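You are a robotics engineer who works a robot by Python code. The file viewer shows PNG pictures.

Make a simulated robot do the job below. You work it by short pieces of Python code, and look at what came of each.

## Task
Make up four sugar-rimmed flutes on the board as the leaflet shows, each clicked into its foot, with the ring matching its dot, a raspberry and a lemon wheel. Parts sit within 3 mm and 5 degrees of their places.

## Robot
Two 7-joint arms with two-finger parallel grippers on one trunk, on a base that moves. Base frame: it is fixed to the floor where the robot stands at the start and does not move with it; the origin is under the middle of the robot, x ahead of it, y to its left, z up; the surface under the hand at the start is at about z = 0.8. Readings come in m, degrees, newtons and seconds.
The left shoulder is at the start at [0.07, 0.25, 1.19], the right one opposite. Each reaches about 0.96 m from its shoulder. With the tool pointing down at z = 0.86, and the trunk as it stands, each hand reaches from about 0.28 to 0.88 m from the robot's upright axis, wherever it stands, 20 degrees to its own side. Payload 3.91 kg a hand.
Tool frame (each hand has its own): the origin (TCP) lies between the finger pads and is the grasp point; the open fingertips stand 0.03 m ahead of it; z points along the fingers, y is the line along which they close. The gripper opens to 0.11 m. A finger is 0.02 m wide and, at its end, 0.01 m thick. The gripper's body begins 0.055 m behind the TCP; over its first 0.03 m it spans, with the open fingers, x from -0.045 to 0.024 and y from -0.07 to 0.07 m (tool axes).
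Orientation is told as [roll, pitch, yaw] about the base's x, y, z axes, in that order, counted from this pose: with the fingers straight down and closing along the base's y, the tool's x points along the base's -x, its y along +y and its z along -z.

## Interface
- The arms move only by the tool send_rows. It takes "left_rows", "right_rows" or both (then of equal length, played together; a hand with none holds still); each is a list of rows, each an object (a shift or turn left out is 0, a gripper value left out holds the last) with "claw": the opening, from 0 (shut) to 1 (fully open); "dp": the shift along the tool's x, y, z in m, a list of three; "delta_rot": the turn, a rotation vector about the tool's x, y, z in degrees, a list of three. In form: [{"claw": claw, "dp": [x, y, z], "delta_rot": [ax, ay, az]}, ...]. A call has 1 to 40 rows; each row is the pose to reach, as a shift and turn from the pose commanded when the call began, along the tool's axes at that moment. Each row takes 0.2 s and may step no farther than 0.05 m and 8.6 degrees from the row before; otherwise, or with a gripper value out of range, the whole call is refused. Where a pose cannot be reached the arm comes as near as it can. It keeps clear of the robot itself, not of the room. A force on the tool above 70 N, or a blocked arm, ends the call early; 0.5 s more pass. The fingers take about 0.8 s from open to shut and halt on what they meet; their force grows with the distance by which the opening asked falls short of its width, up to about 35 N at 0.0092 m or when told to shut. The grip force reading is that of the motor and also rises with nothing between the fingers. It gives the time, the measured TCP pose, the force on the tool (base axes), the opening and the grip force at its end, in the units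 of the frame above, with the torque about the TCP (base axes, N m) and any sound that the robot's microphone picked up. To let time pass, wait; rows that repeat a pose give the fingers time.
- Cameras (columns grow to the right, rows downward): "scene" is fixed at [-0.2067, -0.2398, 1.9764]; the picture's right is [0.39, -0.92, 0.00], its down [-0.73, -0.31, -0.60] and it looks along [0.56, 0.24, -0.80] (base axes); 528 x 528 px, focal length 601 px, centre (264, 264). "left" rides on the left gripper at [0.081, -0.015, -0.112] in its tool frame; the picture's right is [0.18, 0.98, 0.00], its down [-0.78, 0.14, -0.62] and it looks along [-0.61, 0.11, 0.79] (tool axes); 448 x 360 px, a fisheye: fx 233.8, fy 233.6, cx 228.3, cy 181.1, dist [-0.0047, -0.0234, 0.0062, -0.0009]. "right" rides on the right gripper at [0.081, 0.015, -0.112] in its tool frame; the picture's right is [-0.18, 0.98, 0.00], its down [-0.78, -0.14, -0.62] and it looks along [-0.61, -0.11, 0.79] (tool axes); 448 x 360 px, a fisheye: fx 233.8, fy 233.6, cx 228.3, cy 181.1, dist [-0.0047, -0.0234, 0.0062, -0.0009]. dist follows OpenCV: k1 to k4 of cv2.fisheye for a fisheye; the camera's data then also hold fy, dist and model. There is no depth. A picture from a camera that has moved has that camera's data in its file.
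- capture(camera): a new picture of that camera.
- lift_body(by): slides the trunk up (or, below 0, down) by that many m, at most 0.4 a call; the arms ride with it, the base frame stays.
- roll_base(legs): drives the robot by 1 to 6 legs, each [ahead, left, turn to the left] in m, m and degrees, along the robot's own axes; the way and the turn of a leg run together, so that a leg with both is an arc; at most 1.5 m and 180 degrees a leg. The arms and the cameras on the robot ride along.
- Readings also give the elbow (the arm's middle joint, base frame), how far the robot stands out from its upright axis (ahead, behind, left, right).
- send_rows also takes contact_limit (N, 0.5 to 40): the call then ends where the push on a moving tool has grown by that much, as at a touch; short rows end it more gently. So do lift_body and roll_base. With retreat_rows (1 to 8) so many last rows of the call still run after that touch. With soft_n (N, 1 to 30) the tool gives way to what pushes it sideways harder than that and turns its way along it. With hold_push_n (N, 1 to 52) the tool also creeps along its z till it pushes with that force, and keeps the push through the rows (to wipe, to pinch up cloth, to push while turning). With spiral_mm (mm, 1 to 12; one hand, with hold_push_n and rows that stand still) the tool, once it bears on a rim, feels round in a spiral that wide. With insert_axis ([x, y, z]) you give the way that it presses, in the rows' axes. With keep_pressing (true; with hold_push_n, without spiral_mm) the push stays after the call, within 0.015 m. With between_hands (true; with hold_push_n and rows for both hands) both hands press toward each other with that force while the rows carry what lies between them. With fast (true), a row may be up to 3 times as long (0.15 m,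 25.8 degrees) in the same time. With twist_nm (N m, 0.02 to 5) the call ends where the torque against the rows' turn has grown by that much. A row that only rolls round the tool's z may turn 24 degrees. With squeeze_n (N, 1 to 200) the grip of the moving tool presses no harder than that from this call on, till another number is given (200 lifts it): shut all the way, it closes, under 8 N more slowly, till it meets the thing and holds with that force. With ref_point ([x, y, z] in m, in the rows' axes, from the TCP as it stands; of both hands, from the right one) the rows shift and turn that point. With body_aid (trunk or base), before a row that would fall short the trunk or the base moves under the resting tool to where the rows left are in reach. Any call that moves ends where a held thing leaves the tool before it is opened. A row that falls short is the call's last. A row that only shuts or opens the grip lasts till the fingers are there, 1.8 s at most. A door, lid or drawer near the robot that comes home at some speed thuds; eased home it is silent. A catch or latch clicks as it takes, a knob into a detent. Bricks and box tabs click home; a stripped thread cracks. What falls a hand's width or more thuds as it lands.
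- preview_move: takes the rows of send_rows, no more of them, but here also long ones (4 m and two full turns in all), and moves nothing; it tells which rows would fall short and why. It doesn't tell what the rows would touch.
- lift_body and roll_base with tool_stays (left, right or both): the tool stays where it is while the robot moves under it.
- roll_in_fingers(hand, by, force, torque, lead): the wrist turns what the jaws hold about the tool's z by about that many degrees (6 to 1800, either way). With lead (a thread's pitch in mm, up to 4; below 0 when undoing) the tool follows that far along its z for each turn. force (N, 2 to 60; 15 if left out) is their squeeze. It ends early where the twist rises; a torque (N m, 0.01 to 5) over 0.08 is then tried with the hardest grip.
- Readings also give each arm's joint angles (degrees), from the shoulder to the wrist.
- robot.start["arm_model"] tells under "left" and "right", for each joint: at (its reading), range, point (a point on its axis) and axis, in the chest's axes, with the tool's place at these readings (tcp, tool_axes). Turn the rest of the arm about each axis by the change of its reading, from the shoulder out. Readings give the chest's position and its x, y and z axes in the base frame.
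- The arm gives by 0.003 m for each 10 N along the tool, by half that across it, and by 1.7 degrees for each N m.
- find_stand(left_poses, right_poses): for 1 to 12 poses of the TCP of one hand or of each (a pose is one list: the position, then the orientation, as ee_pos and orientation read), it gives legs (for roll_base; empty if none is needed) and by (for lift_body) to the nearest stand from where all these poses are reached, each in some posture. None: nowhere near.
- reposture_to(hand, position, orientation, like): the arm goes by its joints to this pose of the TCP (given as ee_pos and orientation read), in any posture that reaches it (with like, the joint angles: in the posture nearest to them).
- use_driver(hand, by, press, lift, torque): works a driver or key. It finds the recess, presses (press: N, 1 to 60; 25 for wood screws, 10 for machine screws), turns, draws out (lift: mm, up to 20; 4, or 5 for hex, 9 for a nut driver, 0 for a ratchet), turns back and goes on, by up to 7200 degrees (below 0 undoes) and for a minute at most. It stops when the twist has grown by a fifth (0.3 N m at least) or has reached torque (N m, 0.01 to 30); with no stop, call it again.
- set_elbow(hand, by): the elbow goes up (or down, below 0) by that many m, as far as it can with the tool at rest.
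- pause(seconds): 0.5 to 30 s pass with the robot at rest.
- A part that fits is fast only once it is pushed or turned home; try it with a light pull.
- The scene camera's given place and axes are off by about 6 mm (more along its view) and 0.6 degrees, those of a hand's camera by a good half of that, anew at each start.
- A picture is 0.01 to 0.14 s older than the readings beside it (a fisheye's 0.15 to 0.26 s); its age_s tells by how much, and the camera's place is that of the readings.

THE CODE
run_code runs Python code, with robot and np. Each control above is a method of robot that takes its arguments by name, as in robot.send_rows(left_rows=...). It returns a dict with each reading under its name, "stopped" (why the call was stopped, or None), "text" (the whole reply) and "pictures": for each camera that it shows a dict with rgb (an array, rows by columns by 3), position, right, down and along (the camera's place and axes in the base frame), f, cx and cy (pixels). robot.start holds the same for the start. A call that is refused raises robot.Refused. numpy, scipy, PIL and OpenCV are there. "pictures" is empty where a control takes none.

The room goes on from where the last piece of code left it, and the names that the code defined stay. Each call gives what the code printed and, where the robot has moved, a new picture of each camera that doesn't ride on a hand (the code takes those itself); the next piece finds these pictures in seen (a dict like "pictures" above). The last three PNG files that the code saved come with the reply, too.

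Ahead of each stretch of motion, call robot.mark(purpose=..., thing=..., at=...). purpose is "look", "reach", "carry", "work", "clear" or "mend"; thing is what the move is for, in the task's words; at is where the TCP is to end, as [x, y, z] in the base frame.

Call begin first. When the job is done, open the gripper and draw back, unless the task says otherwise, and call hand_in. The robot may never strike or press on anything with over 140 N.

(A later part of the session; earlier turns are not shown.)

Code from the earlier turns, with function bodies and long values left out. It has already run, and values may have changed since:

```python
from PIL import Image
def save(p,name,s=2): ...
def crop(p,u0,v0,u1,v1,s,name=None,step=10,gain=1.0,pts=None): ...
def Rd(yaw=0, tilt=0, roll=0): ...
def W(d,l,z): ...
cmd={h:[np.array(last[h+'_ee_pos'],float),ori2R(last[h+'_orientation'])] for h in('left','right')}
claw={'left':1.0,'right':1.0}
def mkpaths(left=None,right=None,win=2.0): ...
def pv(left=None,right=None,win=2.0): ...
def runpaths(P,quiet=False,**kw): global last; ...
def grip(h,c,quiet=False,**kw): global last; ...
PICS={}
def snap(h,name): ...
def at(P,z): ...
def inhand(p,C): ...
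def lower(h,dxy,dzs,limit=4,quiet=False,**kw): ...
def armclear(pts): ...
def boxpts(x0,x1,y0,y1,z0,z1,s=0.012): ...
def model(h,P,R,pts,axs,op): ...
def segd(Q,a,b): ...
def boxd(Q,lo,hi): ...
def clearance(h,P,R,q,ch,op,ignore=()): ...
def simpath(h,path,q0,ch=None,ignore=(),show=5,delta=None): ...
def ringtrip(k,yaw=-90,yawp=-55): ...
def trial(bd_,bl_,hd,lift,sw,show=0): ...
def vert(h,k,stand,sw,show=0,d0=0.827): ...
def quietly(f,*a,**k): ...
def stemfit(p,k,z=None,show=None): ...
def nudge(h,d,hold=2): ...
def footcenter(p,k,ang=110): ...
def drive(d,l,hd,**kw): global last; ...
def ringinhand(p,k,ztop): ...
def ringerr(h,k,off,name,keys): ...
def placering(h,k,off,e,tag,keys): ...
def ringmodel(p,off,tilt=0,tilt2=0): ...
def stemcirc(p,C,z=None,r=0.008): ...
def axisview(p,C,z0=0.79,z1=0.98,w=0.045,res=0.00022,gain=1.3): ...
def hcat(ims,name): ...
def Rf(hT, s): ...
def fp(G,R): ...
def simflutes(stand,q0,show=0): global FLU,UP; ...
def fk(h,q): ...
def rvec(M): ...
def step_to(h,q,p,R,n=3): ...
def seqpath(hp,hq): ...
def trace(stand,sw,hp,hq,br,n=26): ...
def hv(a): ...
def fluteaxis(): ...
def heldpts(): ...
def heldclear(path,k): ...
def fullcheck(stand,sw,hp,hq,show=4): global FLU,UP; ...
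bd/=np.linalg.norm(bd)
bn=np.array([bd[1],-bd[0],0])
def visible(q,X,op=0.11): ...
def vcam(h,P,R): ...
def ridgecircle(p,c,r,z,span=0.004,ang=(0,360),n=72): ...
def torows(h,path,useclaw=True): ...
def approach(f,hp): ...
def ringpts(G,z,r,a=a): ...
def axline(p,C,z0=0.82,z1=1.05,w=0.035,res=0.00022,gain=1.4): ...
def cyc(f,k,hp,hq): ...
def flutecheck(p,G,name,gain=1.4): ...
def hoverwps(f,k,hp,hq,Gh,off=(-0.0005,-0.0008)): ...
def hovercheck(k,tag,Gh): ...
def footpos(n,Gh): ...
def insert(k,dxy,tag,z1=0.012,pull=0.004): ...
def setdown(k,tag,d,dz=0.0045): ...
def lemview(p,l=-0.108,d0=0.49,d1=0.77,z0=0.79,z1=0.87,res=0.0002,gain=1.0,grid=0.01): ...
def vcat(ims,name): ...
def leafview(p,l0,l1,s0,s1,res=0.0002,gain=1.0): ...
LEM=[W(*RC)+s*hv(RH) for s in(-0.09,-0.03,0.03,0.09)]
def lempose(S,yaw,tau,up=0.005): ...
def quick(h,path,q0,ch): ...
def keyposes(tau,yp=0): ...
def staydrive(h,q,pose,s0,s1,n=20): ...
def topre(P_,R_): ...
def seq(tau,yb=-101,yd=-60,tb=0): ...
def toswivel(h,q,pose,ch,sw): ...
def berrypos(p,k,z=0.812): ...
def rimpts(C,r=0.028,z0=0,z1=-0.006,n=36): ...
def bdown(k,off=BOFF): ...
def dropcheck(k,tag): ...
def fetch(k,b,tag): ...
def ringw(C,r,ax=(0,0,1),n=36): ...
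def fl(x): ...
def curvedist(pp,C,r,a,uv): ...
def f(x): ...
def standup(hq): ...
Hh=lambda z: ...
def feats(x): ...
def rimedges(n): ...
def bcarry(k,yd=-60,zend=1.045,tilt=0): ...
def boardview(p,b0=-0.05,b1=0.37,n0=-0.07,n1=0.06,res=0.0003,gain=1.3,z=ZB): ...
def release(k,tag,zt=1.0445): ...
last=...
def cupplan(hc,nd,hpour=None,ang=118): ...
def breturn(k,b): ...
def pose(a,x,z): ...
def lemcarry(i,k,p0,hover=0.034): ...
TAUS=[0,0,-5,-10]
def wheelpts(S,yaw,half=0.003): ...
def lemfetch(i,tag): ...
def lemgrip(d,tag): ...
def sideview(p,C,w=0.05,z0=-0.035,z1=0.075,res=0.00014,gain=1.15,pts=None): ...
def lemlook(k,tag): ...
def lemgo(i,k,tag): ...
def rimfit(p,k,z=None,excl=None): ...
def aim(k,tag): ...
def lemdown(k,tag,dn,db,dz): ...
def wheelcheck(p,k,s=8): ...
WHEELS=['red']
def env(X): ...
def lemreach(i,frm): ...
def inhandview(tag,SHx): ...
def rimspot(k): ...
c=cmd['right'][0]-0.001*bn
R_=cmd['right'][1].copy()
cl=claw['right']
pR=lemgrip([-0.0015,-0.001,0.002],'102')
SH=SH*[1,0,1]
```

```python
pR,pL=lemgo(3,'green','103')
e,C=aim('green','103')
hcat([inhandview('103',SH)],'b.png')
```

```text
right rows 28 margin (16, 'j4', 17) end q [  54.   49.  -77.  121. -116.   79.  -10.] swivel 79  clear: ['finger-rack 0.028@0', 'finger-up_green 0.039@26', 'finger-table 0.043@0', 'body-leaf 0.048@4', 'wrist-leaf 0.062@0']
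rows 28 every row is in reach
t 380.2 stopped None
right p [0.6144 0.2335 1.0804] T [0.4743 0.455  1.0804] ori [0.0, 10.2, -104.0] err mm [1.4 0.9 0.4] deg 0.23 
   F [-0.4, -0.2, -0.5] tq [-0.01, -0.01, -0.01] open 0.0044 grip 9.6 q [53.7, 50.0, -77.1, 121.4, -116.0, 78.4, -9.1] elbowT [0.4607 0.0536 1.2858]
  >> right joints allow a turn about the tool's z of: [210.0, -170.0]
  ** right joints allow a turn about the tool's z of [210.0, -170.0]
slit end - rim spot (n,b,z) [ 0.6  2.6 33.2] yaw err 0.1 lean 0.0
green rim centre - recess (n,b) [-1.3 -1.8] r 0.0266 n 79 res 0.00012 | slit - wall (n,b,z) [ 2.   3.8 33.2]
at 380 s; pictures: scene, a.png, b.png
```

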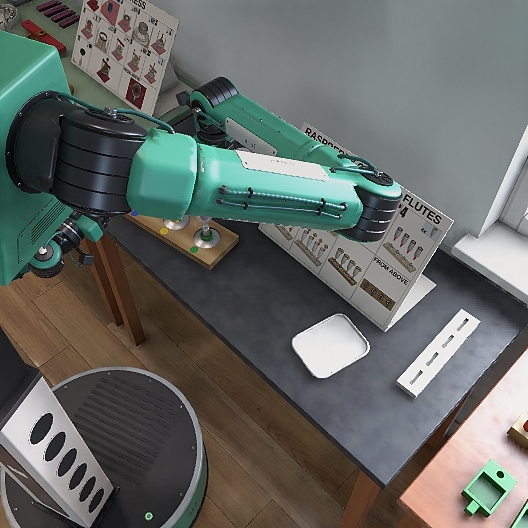

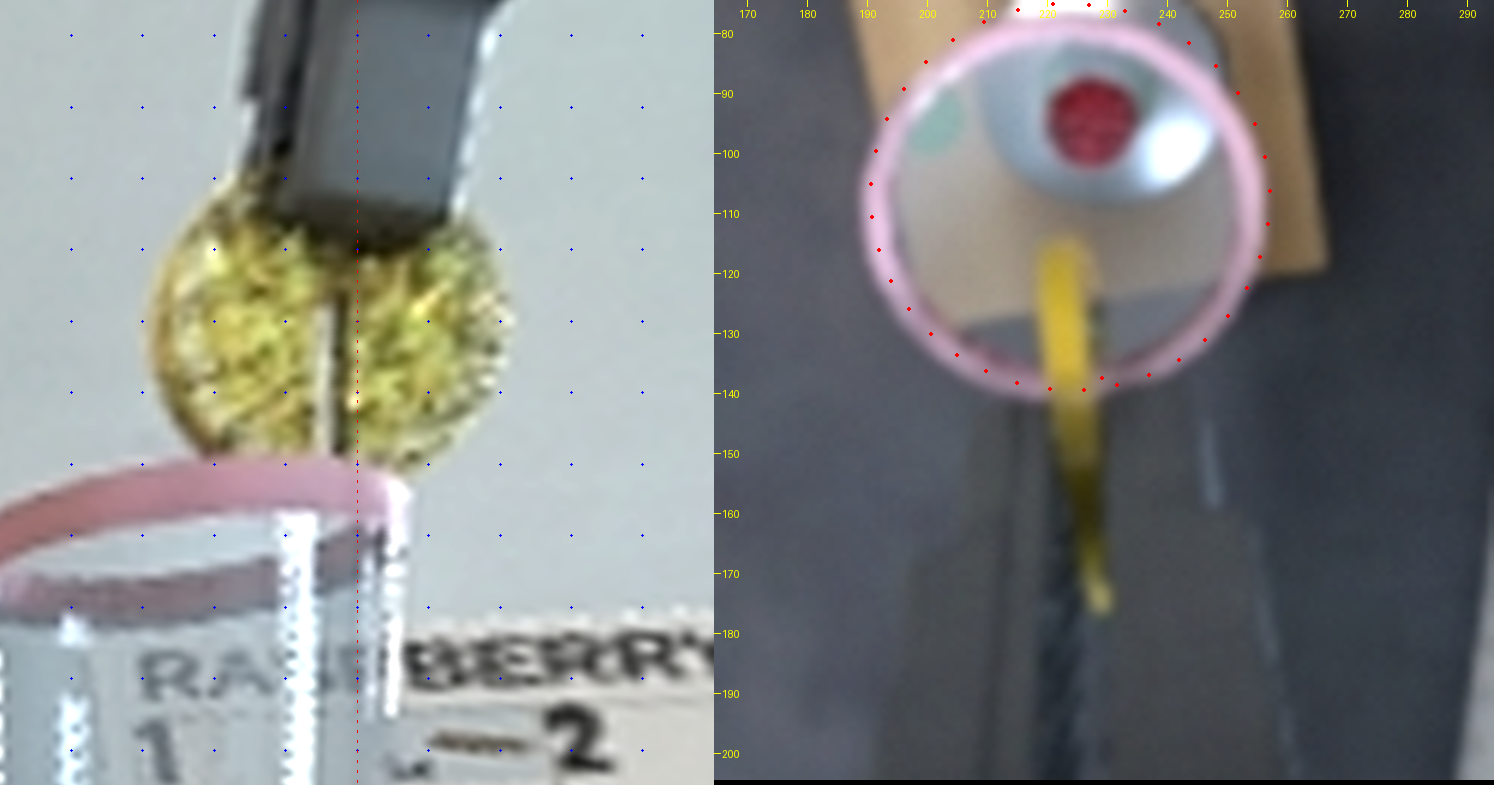

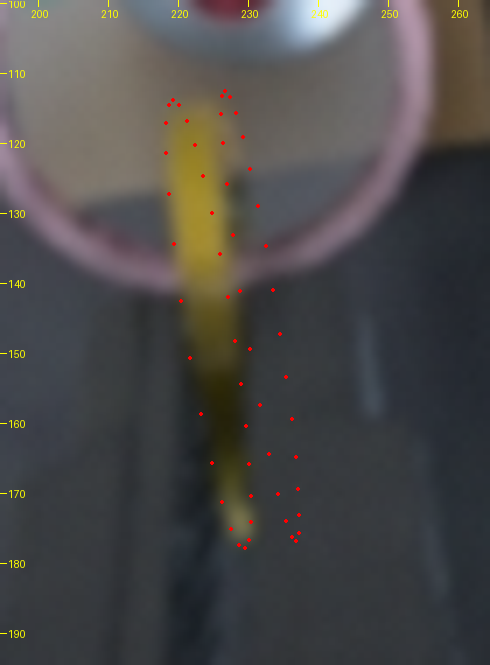

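```python
c=cmd['right'][0]-0.0006*bn-0.0034*bd;R_=cmd['right'][1].copy();cl=claw['right']
robot.mark(purpose='carry',thing='lemon wheel',at=[float(x) for x in c])
runpaths({'right':[(c,R_,cl),(c,R_,cl)]})
pR,pL=lemlook('green','104');e,C=aim('green','104')
```

```text
t 380.7 stopped None
right p [0.612  0.2303 1.0797] T [0.4734 0.4511 1.0797] ori [0.0, 10.2, -104.0] err mm [ 0.4  0.8 -0.3] deg 0.23 
   F [0.4, -0.1, -0.4] tq [-0.01, -0.01, 0.0] open 0.0044 grip 9.5 q [53.6, 50.5, -77.1, 121.7, -116.0, 78.2, -9.3] elbowT [0.4572 0.0471 1.2858]
  >> right joints allow a turn about the tool's z of: [210.0, -170.0]
  ** right joints allow a turn about the tool's z of [210.0, -170.0]
slit end - rim spot (n,b,z) [-0.4 -1.  32.7] yaw err 0.1 lean 0.0
green rim centre - recess (n,b) [-2.2 -4.6] r 0.0266 n 84 res 0.00016 | slit - wall (n,b,z) [ 1.8  3.2 32.7]
at 381 s; pictures: scene, a.png
```

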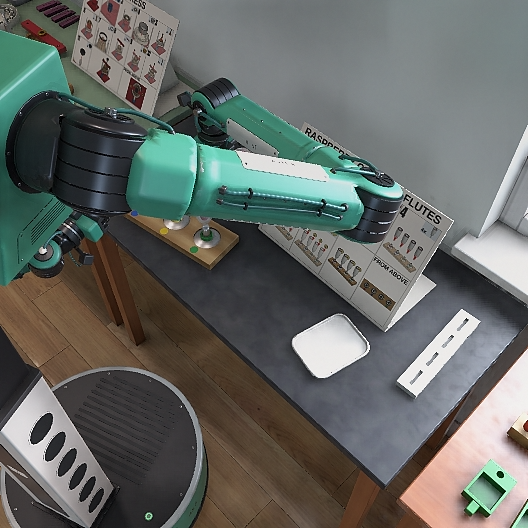

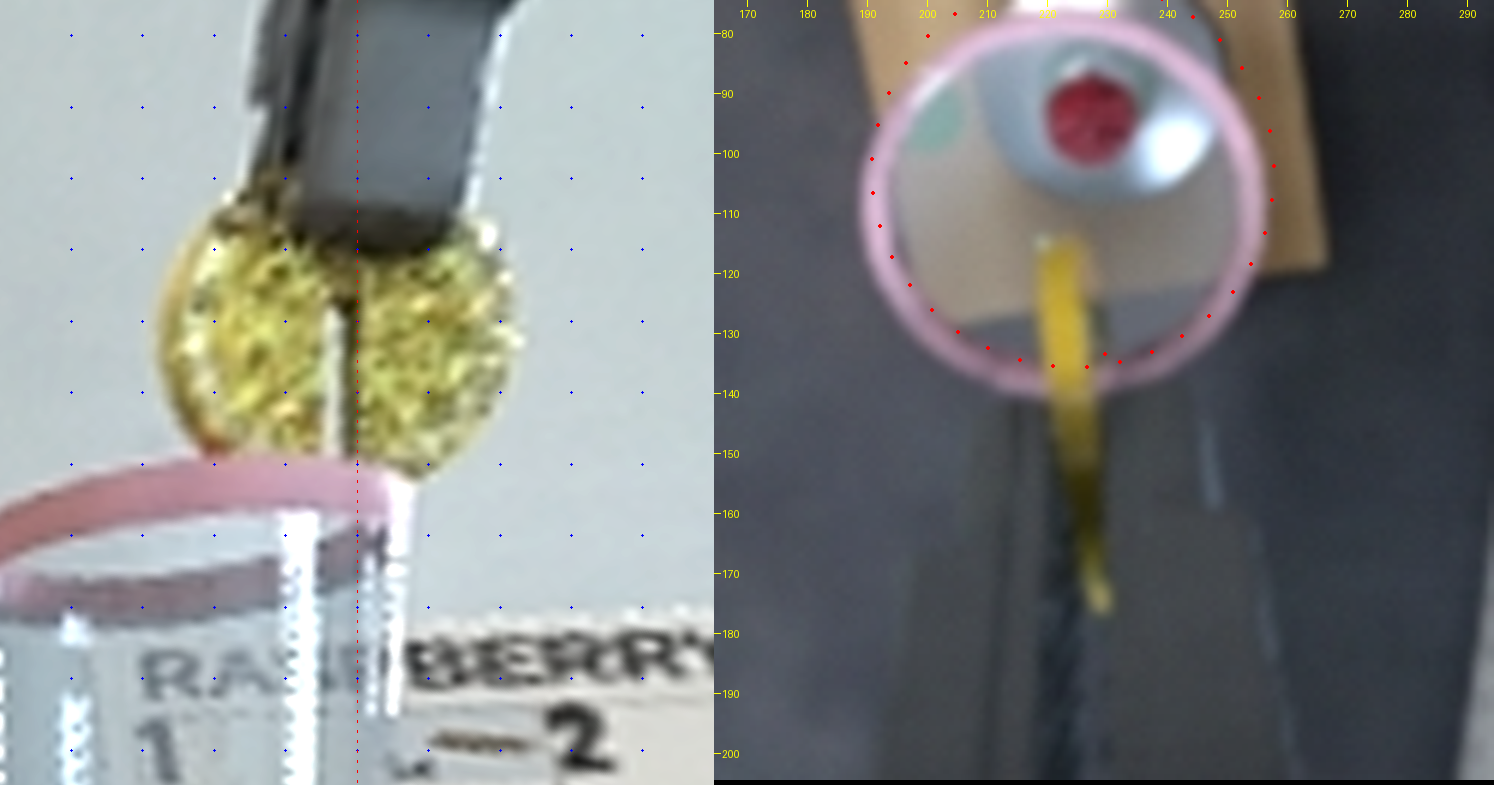

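```python
pR,pL=lemlook('green','105');e,C=aim('green','105');print(pR.get('age_s'),pR['bp'][0])
```

```text
slit end - rim spot (n,b,z) [-0.4 -1.  32.7] yaw err 0.1 lean 0.0
green rim centre - recess (n,b) [-2.3 -4.7] r 0.0266 n 84 res 0.00015 | slit - wall (n,b,z) [ 1.8  3.2 32.7]
0.252 [0.6121 0.2307 1.0796]
at 381 s; pictures: a.png
```

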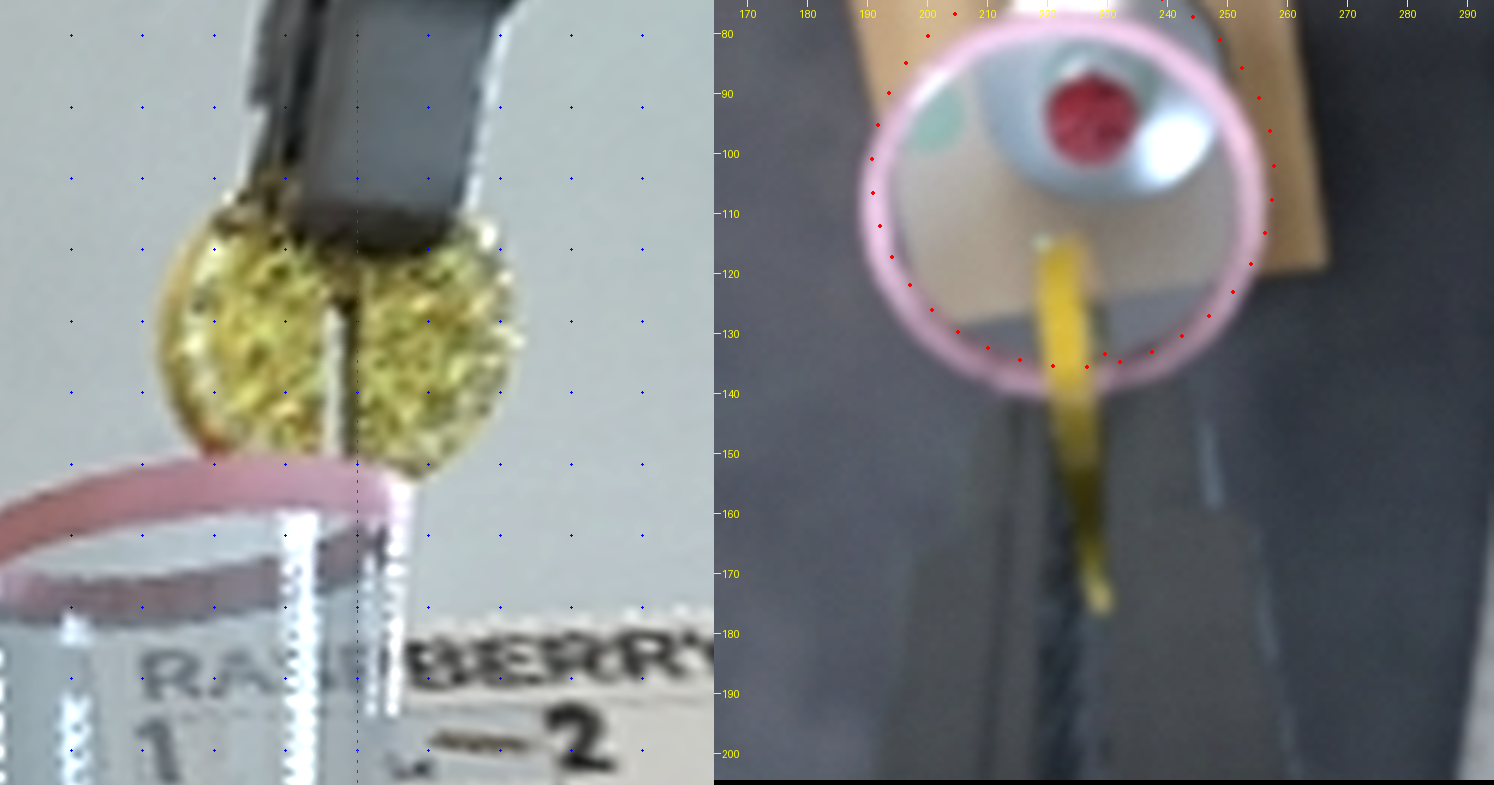

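```python
robot.pause(seconds=0.5)
pR,pL=lemlook('green','106');e,C=aim('green','106');print(pR.get('age_s'),pR['bp'][0])
```

```text
slit end - rim spot (n,b,z) [-0.4 -0.9 32.7] yaw err 0.1 lean 0.0
green rim centre - recess (n,b) [-1.6 -1.5] r 0.0266 n 81 res 0.00009 | slit - wall (n,b,z) [ 1.2  0.1 32.7]
0.228 [0.6121 0.2308 1.0795]
at 381 s; pictures: scene, a.png
```

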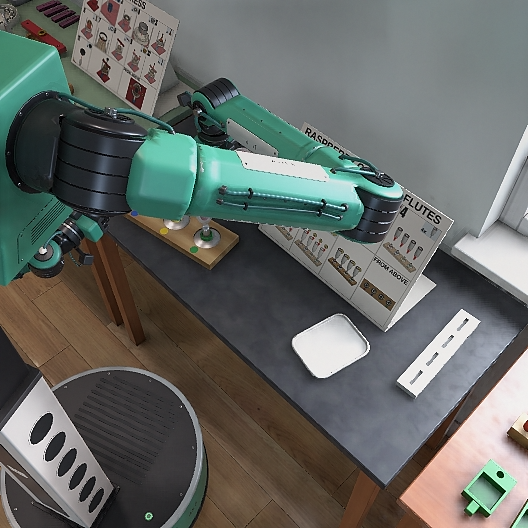

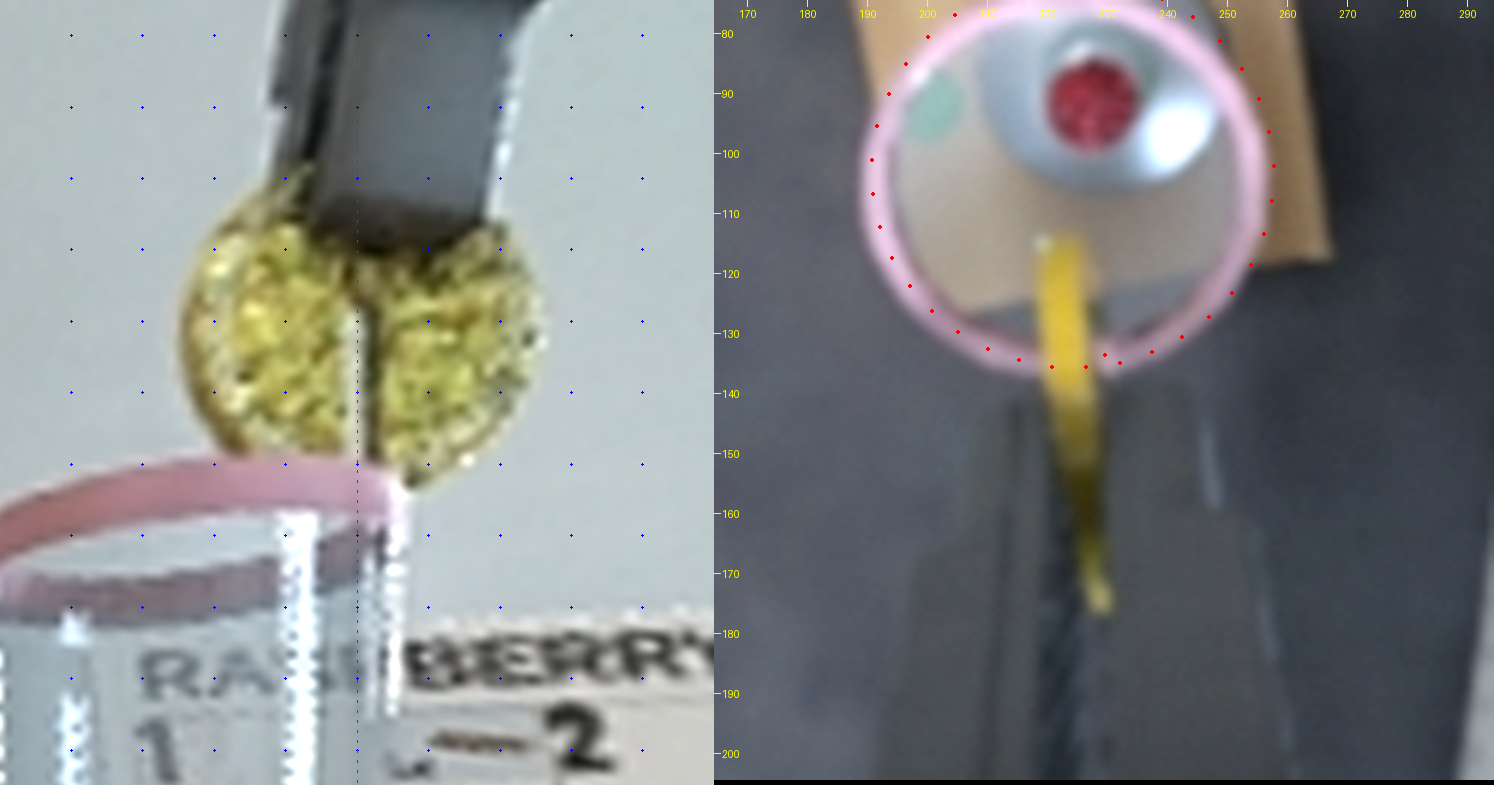

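```python
r=lemdown('green','107',0.0,-0.0002,0.0312)
hcat([wheelcheck(PICS['R107'],'green')],'b.png')
```

```text
t 383.6 stopped None
right p [0.6112 0.2294 1.0483] T [0.473  0.45   1.0483] ori [0.0, 10.2, -104.0] err mm [-0.4  0.1 -0.5] deg 0.23 
   F [-0.5, -0.3, 0.5] tq [-0.01, -0.02, 0.06] open 0.0044 grip 10.1 q [50.9, 50.0, -78.4, 119.2, -118.9, 75.3, -10.5] elbowT [0.4505 0.0502 1.274 ]
  >> right joints allow a turn about the tool's z of: [220.0, -170.0]
  ** left_mean force [-0.31, -0.41, 0.47]
  ** right_mean force [-0.03, -0.15, -0.36]
  ** right joints allow a turn about the tool's z of [220.0, -170.0]
slit end - rim spot (n,b,z) [-0.6 -2.3  1.8] yaw err 0.1 lean 0.0
green rim centre - recess (n,b) [-1.8 -2.9] r 0.0269 n 70 res 0.00007 | slit - wall (n,b,z) [1.2 0.2 1.8]
green wheel off the line -0.9 mm, yaw -2.4 deg, rows 58
at 384 s; pictures: scene, a.png, b.png
```

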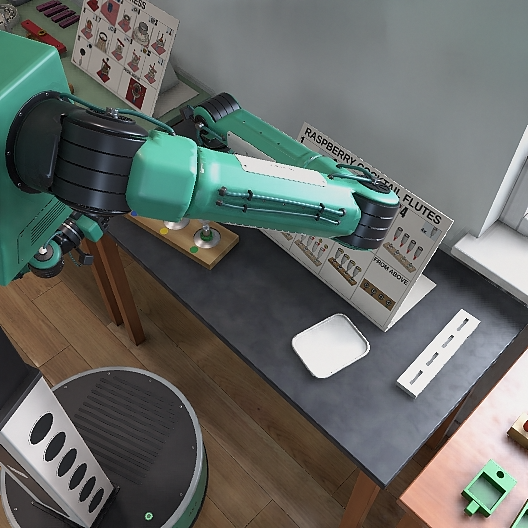

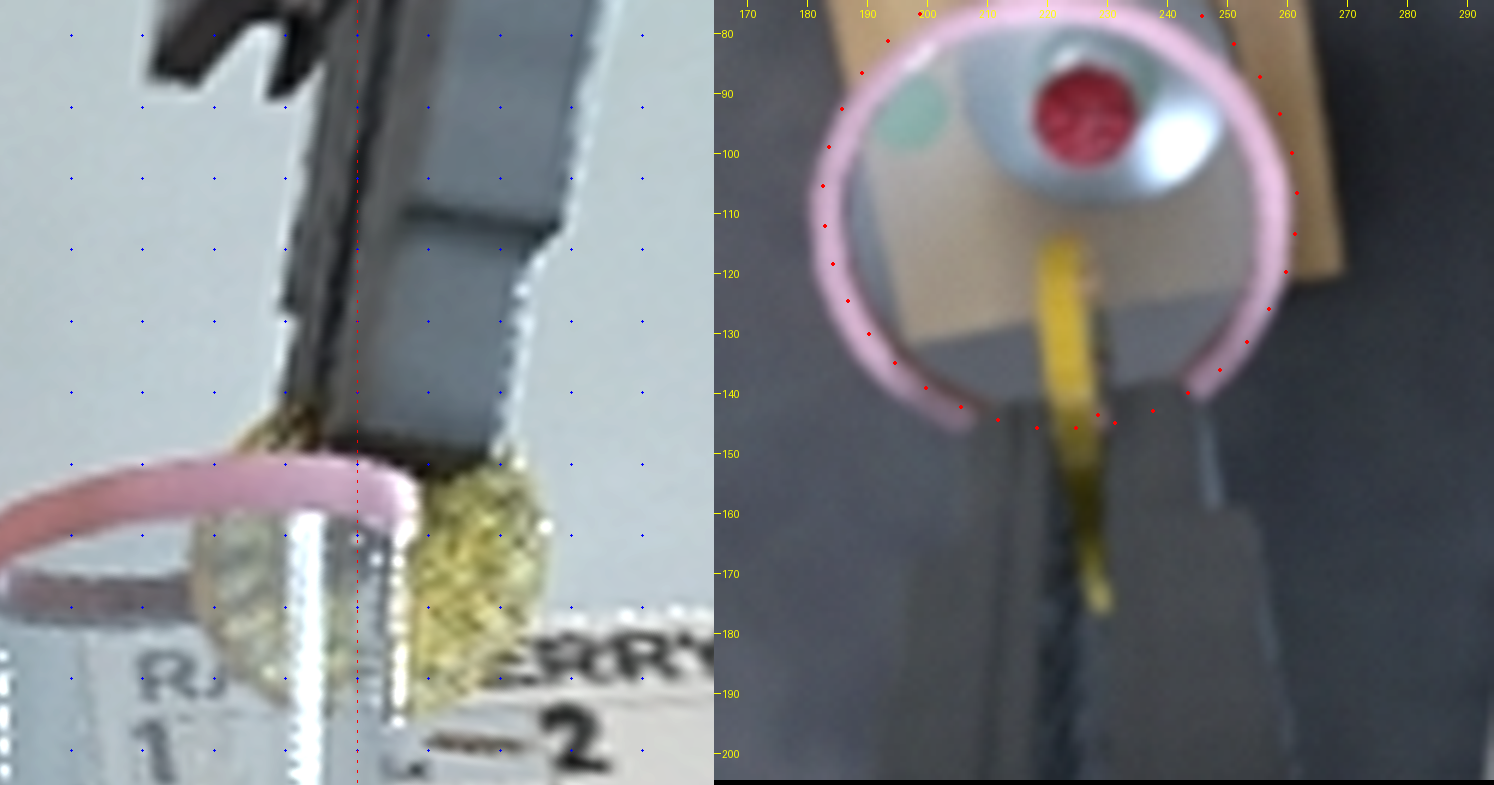

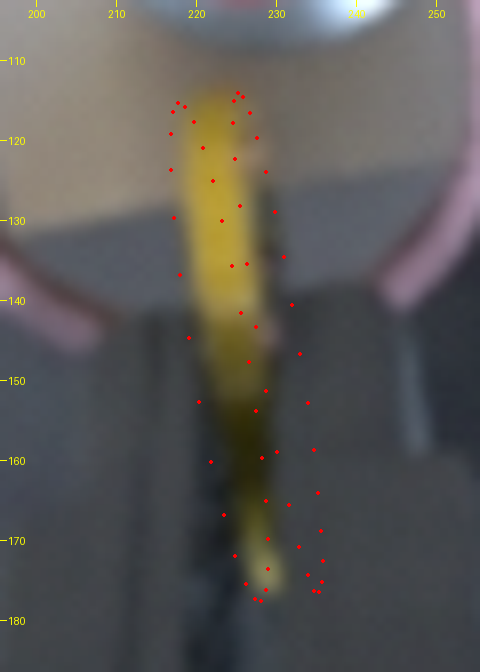

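```python
d=0.0008*bd;line=cmd['right'][0]+d;R_=cmd['right'][1].copy()
robot.mark(purpose='work',thing='lemon wheel',at=[float(x) for x in line-[0,0,0.0018]])
r=lower('right',d[:2],[0.0004,0.0011,0.0018,0.0018,0.0018],limit=2.5)
if r['stopped']: cmd['right']=[at(line,cmd['right'][0][2]),R_]
pR,pL=lemlook('green','108');aim('green','108')
```

```text
t 384.6 stopped stopped in row 2 (right hand): the force on the tool changed by as much as was asked; the commanded pose now lies on the row's line, as far along as the tool got
right p [0.6113 0.2301 1.0486] T [0.4728 0.4507 1.0486] ori [0.0, 10.2, -104.0] err mm [-0.5  0.1  1.6] deg 0.23 
   F [0.2, 0.4, 0.0] tq [-0.02, 0.0, -0.02] open 0.0044 grip 9.9 q [50.9, 49.9, -78.5, 119.2, -119.0, 75.4, -10.4] elbowT [0.452  0.0497 1.2744]
  >> right joints allow a turn about the tool's z of: [220.0, -170.0]
  >> stopped in row 2 (right hand): the force on the tool changed by as much as was asked; the commanded pose now lies on the row's line, as far along as the tool got
  ** right joints allow a turn about the tool's z of [220.0, -170.0]
  ** stopped in row 2 (right hand) the force on the tool changed by as much as was asked; the commanded pose now lies on the row's line, as far along as the tool got
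slit end - rim spot (n,b,z) [-1.  -1.3  1.7] yaw err 0.1 lean 0.0
green rim centre - recess (n,b) [-1.8 -1.9] r 0.0269 n 69 res 0.00007 | slit - wall (n,b,z) [0.9 0.1 1.7]
at 385 s; pictures: scene, a.png
```

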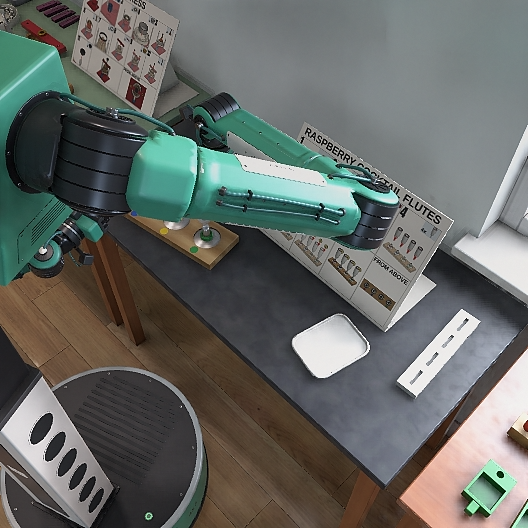

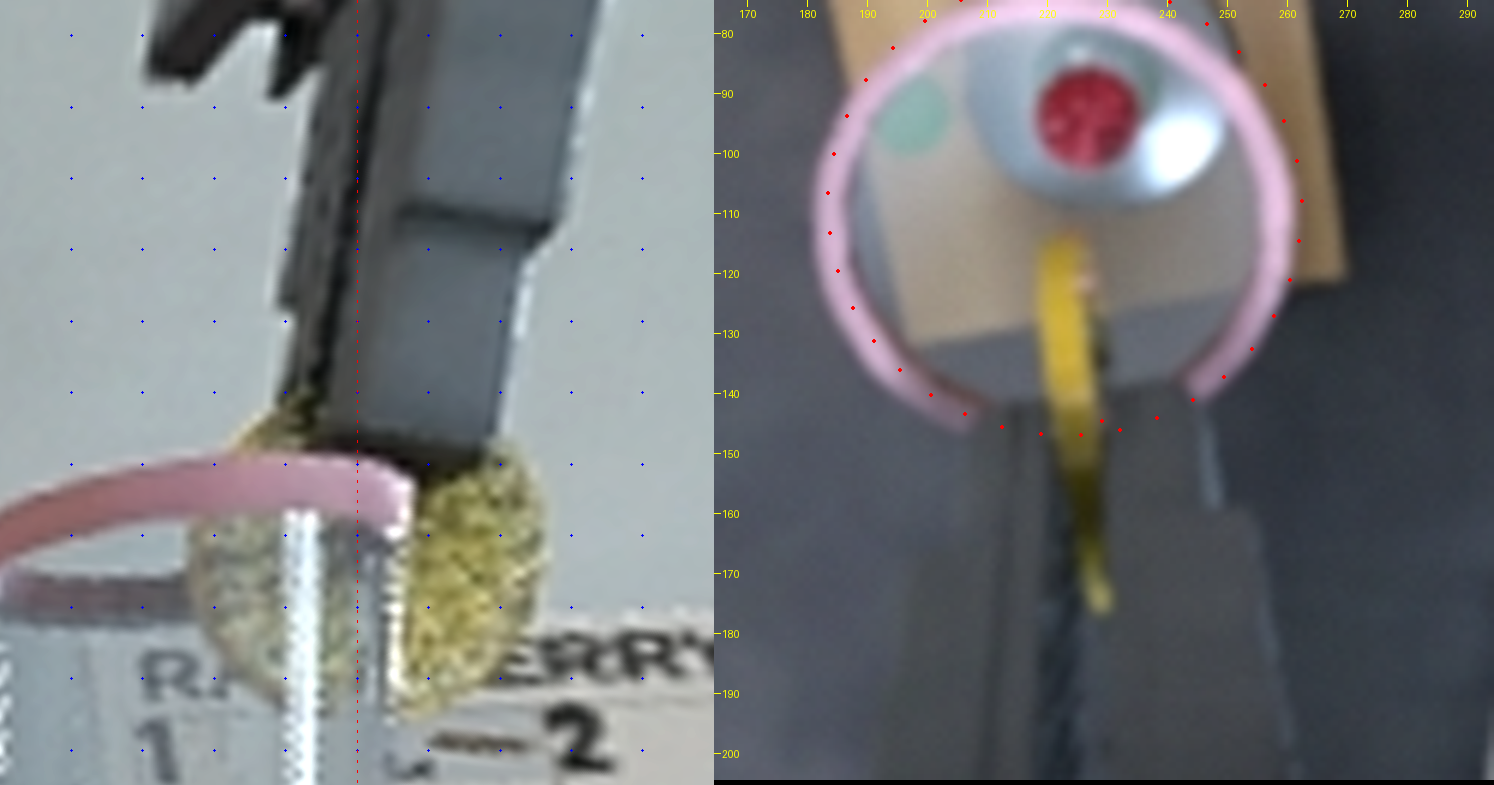

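```python
pR=PICS['R108'];cmd['right']=[pR['bp'][0].copy(),cmd['right'][1]]
robot.mark(purpose='clear',thing='lemon wheel',at=[float(x) for x in cmd['right'][0]+[0,0,0.035]])
grip('right',0.014)
runpaths({'right':[(cmd['right'][0]+[0,0,z],cmd['right'][1],claw['right']) for z in(0.003,0.010,0.019,0.028,0.033,0.035,0.035)]})
lemlook('green','109')
hcat([wheelcheck(PICS['R109'],'green')],'b.png');save(PICS['R109'],'c.png')
```

```text
t 385.3 stopped None
right p [0.6115 0.2305 1.048 ] T [0.4728 0.4511 1.048 ] ori [-0.1, 10.2, -104.0] err mm [ 0.   0.1 -0.5] deg 0.24 
   F [-1.4, 0.2, -0.3] tq [-0.01, -0.01, 0.02] open 0.0145 grip 0.0 q [50.9, 49.8, -78.4, 119.2, -118.9, 75.4, -10.4] elbowT [0.452  0.0497 1.2744]
  >> right joints allow a turn about the tool's z of: [220.0, -170.0]
  ** left_mean force [0.09, 0.34, 0.06]
  ** right_mean force [-0.05, 0.41, -0.06]
  ** right joints allow a turn about the tool's z of [220.0, -170.0]
t 386.8 stopped None
right p [0.6128 0.2286 1.0848] T [0.4748 0.4499 1.0848] ori [0.0, 10.2, -104.0] err mm [ 1.3 -1.8  1.3] deg 0.23 
   F [-0.5, 0.4, -0.2] tq [-0.01, -0.01, -0.02] open 0.0145 grip 0.1 q [53.5, 50.8, -76.4, 122.0, -115.5, 78.6, -9.6] elbowT [0.4559 0.0471 1.2898]
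  >> right joints allow a turn about the tool's z of: [210.0, -170.0]
  ** right joints allow a turn about the tool's z of [210.0, -170.0]
slit end - rim spot (n,b,z) [ 0.5 -2.6 37.8] yaw err 0.1 lean 0.0
green wheel off the line -0.6 mm, yaw -0.8 deg, rows 48
at 387 s; pictures: scene, a.png, b.png, c.png
```

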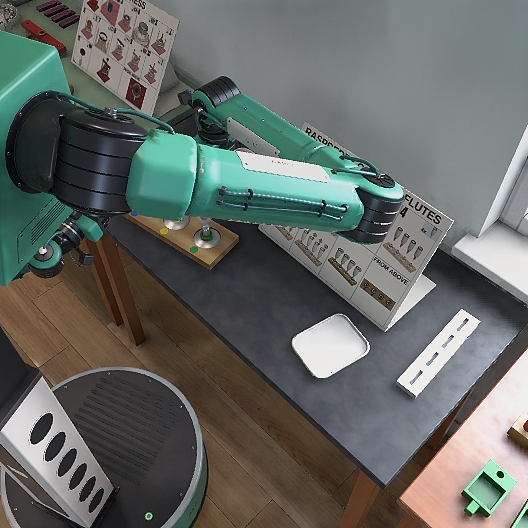

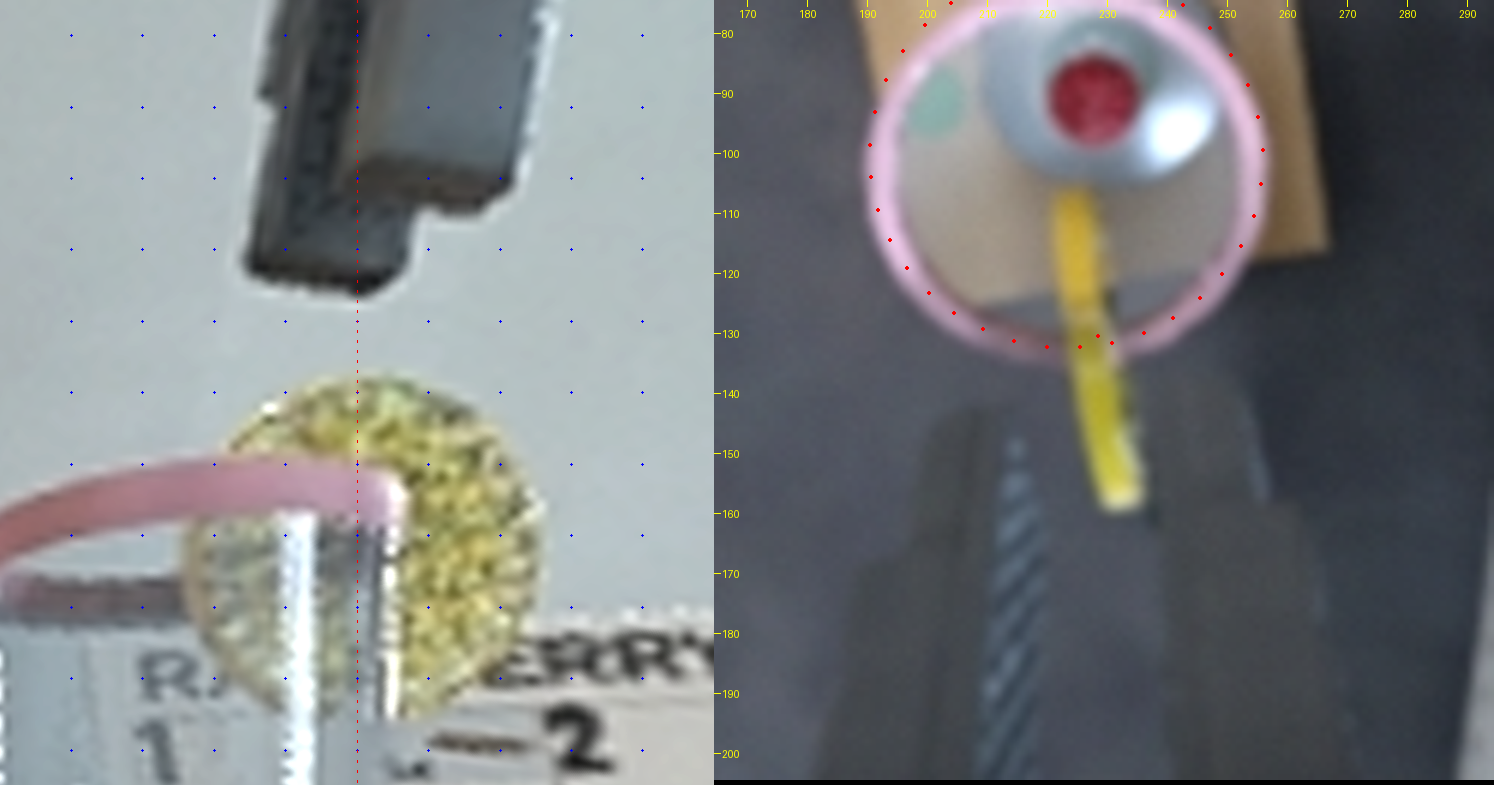

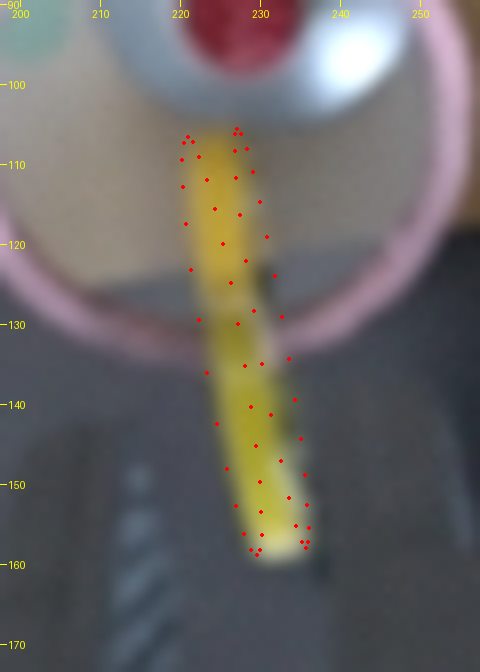

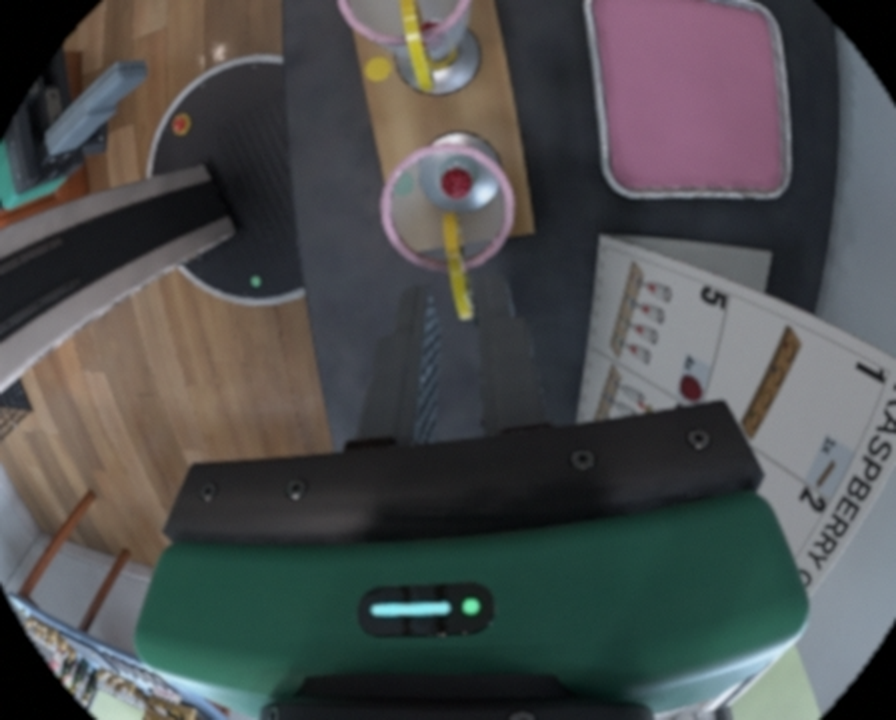

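```python
WHEELS.append('green')
pR=PICS['R109'];cmd['right']=[pR['bp'][0].copy(),pR['bp'][1].copy()]
w=[dict(p=at(cmd['right'][0],1.115),v=0.025),dict(p=W(0.42,0.34,1.16),c=0.08),dict(p=W(0.40,0.28,1.16),v=0.02),dict(t=1.0)]
P=mkpaths(right=w);simpath('right',P['right'],last['right_joint angles'],show=6)
r=pv(right=w);print(len(P['right']))
```

```text
right rows 11 margin (0, 'j4', 10) end q [  51.   85.  -72.  144. -106.   71.  -19.] swivel 96  clear: ['finger-wheel_green 0.030@0', 'finger-up_green 0.049@0', 'finger-wheel_yellow 0.085@0', 'finger-up_yellow 0.091@0', 'body-wheel_green 0.115@0', 'body-up_green 0.126@0']
rows 11 right hand would fall short: row 9, 10, 11 (row 9: joint 4 at its end (1 is at the shoulder); short by 0.005 m and 0.0 degrees; the last pose is in reach with the trunk moved by 0.05 m; with body_aid the robot looks for a place from which the rows are in reach)
11
at 387 s; pictures: scene
```

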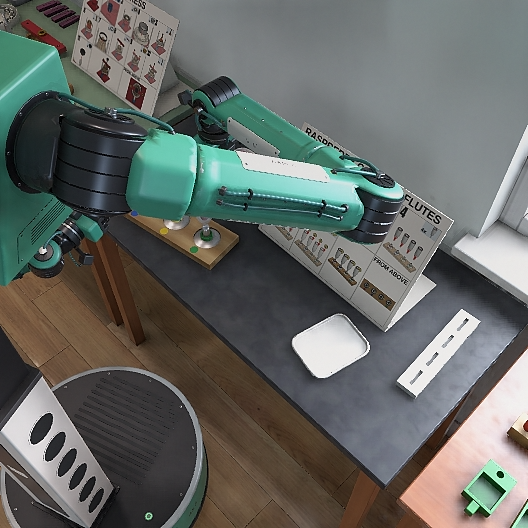

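```python
R0=cmd['right'][1]
y0=np.degrees(np.arctan2(-R0[0,1],R0[1,1]))
for (d,l,z,tau) in[(0.47,0.30,1.14,-25),(0.46,0.28,1.13,-35),(0.47,0.33,1.15,-10),(0.46,0.30,1.15,-50)]:
    w=[dict(p=at(cmd['right'][0],1.115),v=0.025),dict(p=W(d,l,z),R=Rd(y0,tau),c=0.08,v=0.03),dict(t=1.0)]
    P=mkpaths(right=w);print(d,l,z,tau);simpath('right',P['right'],last['right_joint angles'],show=30)
print(np.round(Rd(y0,-10)-R0,3))
```

```text
0.47 0.3 1.14 -25
right rows 10 margin (14, 'j4', 7) end q [ 47.  83. -70. 130. -93.  55. -37.] swivel 97  clear: ['finger-wheel_green 0.030@0', 'finger-up_green 0.049@0', 'finger-wheel_yellow 0.084@0', 'finger-up_yellow 0.091@0', 'body-wheel_green 0.114@0', 'body-up_green 0.126@0', 'body-up_yellow 0.132@0', 'body-wheel_yellow 0.146@0', 'flange-wheel_green 0.146@0', 'flange-up_green 0.165@0', 'flange-up_yellow 0.165@0', 'finger-wheel_blue 0.177@0', 'cam-wheel_yellow 0.177@0', 'cam-wheel_green 0.179@0', 'flange-wheel_yellow 0.182@0', 'flange-up_blue 0.191@0', 'finger-up_blue 0.191@0', 'body-up_blue 0.192@0', 'cam-up_green 0.193@0', 'cam-up_yellow 0.193@0', 'cam-up_blue 0.193@0', 'finger-stem_green 0.202@0', 'wrist-wheel_green 0.207@0', 'fore-wheel_green 0.207@0', 'finger-leaf 0.213@0', 'cam-wheel_blue 0.215@0', 'body-leaf 0.216@0', 'body-wheel_blue 0.216@0', 'cam-up_red 0.220@0', 'wrist-up_green 0.224@0']
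0.46 0.28 1.13 -35
right rows 10 margin (14, 'j4', 5) end q [ 42.  90. -71. 128. -79.  42. -54.] swivel 105  clear: ['finger-wheel_green 0.031@0', 'finger-up_green 0.049@0', 'finger-wheel_yellow 0.085@0', 'finger-up_yellow 0.091@0', 'body-wheel_green 0.115@0', 'body-up_green 0.127@0', 'body-up_yellow 0.132@0', 'body-wheel_yellow 0.147@0', 'flange-wheel_green 0.147@0', 'flange-up_green 0.166@0', 'flange-up_yellow 0.166@0', 'finger-wheel_blue 0.177@0', 'cam-wheel_yellow 0.177@0', 'cam-wheel_green 0.180@0', 'flange-wheel_yellow 0.183@0', 'flange-up_blue 0.191@0', 'finger-up_blue 0.191@0', 'body-up_blue 0.192@0', 'cam-up_green 0.193@0', 'cam-up_yellow 0.193@0', 'cam-up_blue 0.193@0', 'finger-stem_green 0.203@0', 'wrist-wheel_green 0.208@0', 'fore-wheel_green 0.208@0', 'finger-leaf 0.213@0', 'cam-wheel_blue 0.216@0', 'body-leaf 0.216@0', 'body-wheel_blue 0.217@0', 'cam-up_red 0.220@0', 'wrist-up_green 0.225@0']
0.47 0.33 1.15 -10
right rows 9 margin (12, 'j4', 8) end q [  55.   72.  -71.  132. -104.   77.  -20.] swivel 88  clear: ['finger-wheel_green 0.030@0', 'finger-up_green 0.049@0', 'finger-wheel_yellow 0.084@0', 'finger-up_yellow 0.091@0', 'body-wheel_green 0.114@0', 'body-up_green 0.126@0', 'body-up_yellow 0.132@0', 'body-wheel_yellow 0.146@0', 'flange-wheel_green 0.146@0', 'flange-up_green 0.165@0', 'flange-up_yellow 0.165@0', 'finger-wheel_blue 0.177@0', 'cam-wheel_yellow 0.177@0', 'cam-wheel_green 0.179@0', 'flange-wheel_yellow 0.182@0', 'flange-up_blue 0.191@0', 'finger-up_blue 0.191@0', 'body-up_blue 0.192@0', 'cam-up_green 0.193@0', 'cam-up_yellow 0.193@0', 'cam-up_blue 0.193@0', 'finger-stem_green 0.202@0', 'wrist-wheel_green 0.207@0', 'fore-wheel_green 0.207@0', 'finger-leaf 0.213@0', 'cam-wheel_blue 0.215@0', 'body-leaf 0.216@0', 'body-wheel_blue 0.216@0', 'cam-up_red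 0.220@0', 'wrist-up_green 0.225@0']
0.46 0.3 1.15 -50
right rows 10 margin (15, 'j4', 4) end q [ 37.  90. -68. 126. -54.  35. -77.] swivel 108  clear: ['finger-wheel_green 0.030@0', 'finger-up_green 0.049@0', 'finger-wheel_yellow 0.084@0', 'finger-up_yellow 0.091@0', 'body-wheel_green 0.114@0', 'body-up_green 0.126@0', 'body-up_yellow 0.132@0', 'body-wheel_yellow 0.146@0', 'flange-wheel_green 0.146@0', 'flange-up_green 0.165@0', 'flange-up_yellow 0.165@0', 'finger-wheel_blue 0.177@0', 'cam-wheel_yellow 0.177@0', 'cam-wheel_green 0.179@0', 'flange-wheel_yellow 0.182@0', 'flange-up_blue 0.191@0', 'finger-up_blue 0.191@0', 'body-up_blue 0.192@0', 'cam-up_green 0.193@0', 'cam-up_yellow 0.193@0', 'cam-up_blue 0.193@0', 'finger-stem_green 0.202@0', 'wrist-wheel_green 0.207@0', 'fore-wheel_green 0.207@0', 'finger-leaf 0.213@0', 'cam-wheel_blue 0.215@0', 'body-leaf 0.216@0', 'body-wheel_blue 0.216@0', 'cam-up_red 0.220@0', 'wrist-up_green 0.225@0']
[[ 0.     0.    -0.001]
 [ 0.001 -0.    -0.003]
 [-0.003  0.    -0.001]]
at 387 s; pictures: none, as the robot has not moved
```

```python
w=[dict(p=at(cmd['right'][0],1.115),v=0.025),dict(p=W(0.47,0.30,1.14),R=Rd(y0,-30),c=0.08,v=0.03),dict(t=1.0)]
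P=mkpaths(right=w);r=pv(right=w);assert 'short' not in r['text']
robot.mark(purpose='clear',thing='flutes',at=[float(x) for x in w[1]['p']])
r=runpaths(P)
pR=snap('right','R110');pL=snap('left','L110')
save(pR,'a.png');Image.fromarray(pL['rgb'][::-1,::-1]).resize((1344,1080),Image.LANCZOS).save('b.png')
hcat([crop(PICS['L95'],40,0,420,150,3)],'c.png')
```

```text
rows 10 every row is in reach
t 389.5 stopped None
right p [0.5519 0.095  1.1406] T [0.4709 0.3031 1.1406] ori [-0.1, 29.8, -104.0] err mm [2.  2.5 0.6] deg 0.22 
   F [0.8, 0.3, -0.6] tq [0.0, 0.01, 0.01] open 0.0795 grip 0.1 q [44.6, 85.2, -68.2, 129.3, -88.0, 50.4, -41.9] elbowT [ 0.328  -0.1076  1.4114]
  >> right joints allow a turn about the tool's z of: [210.0, -130.0]
  ** right joints allow a turn about the tool's z of [210.0, -130.0]
at 390 s; pictures: scene, a.png, b.png, c.png
```

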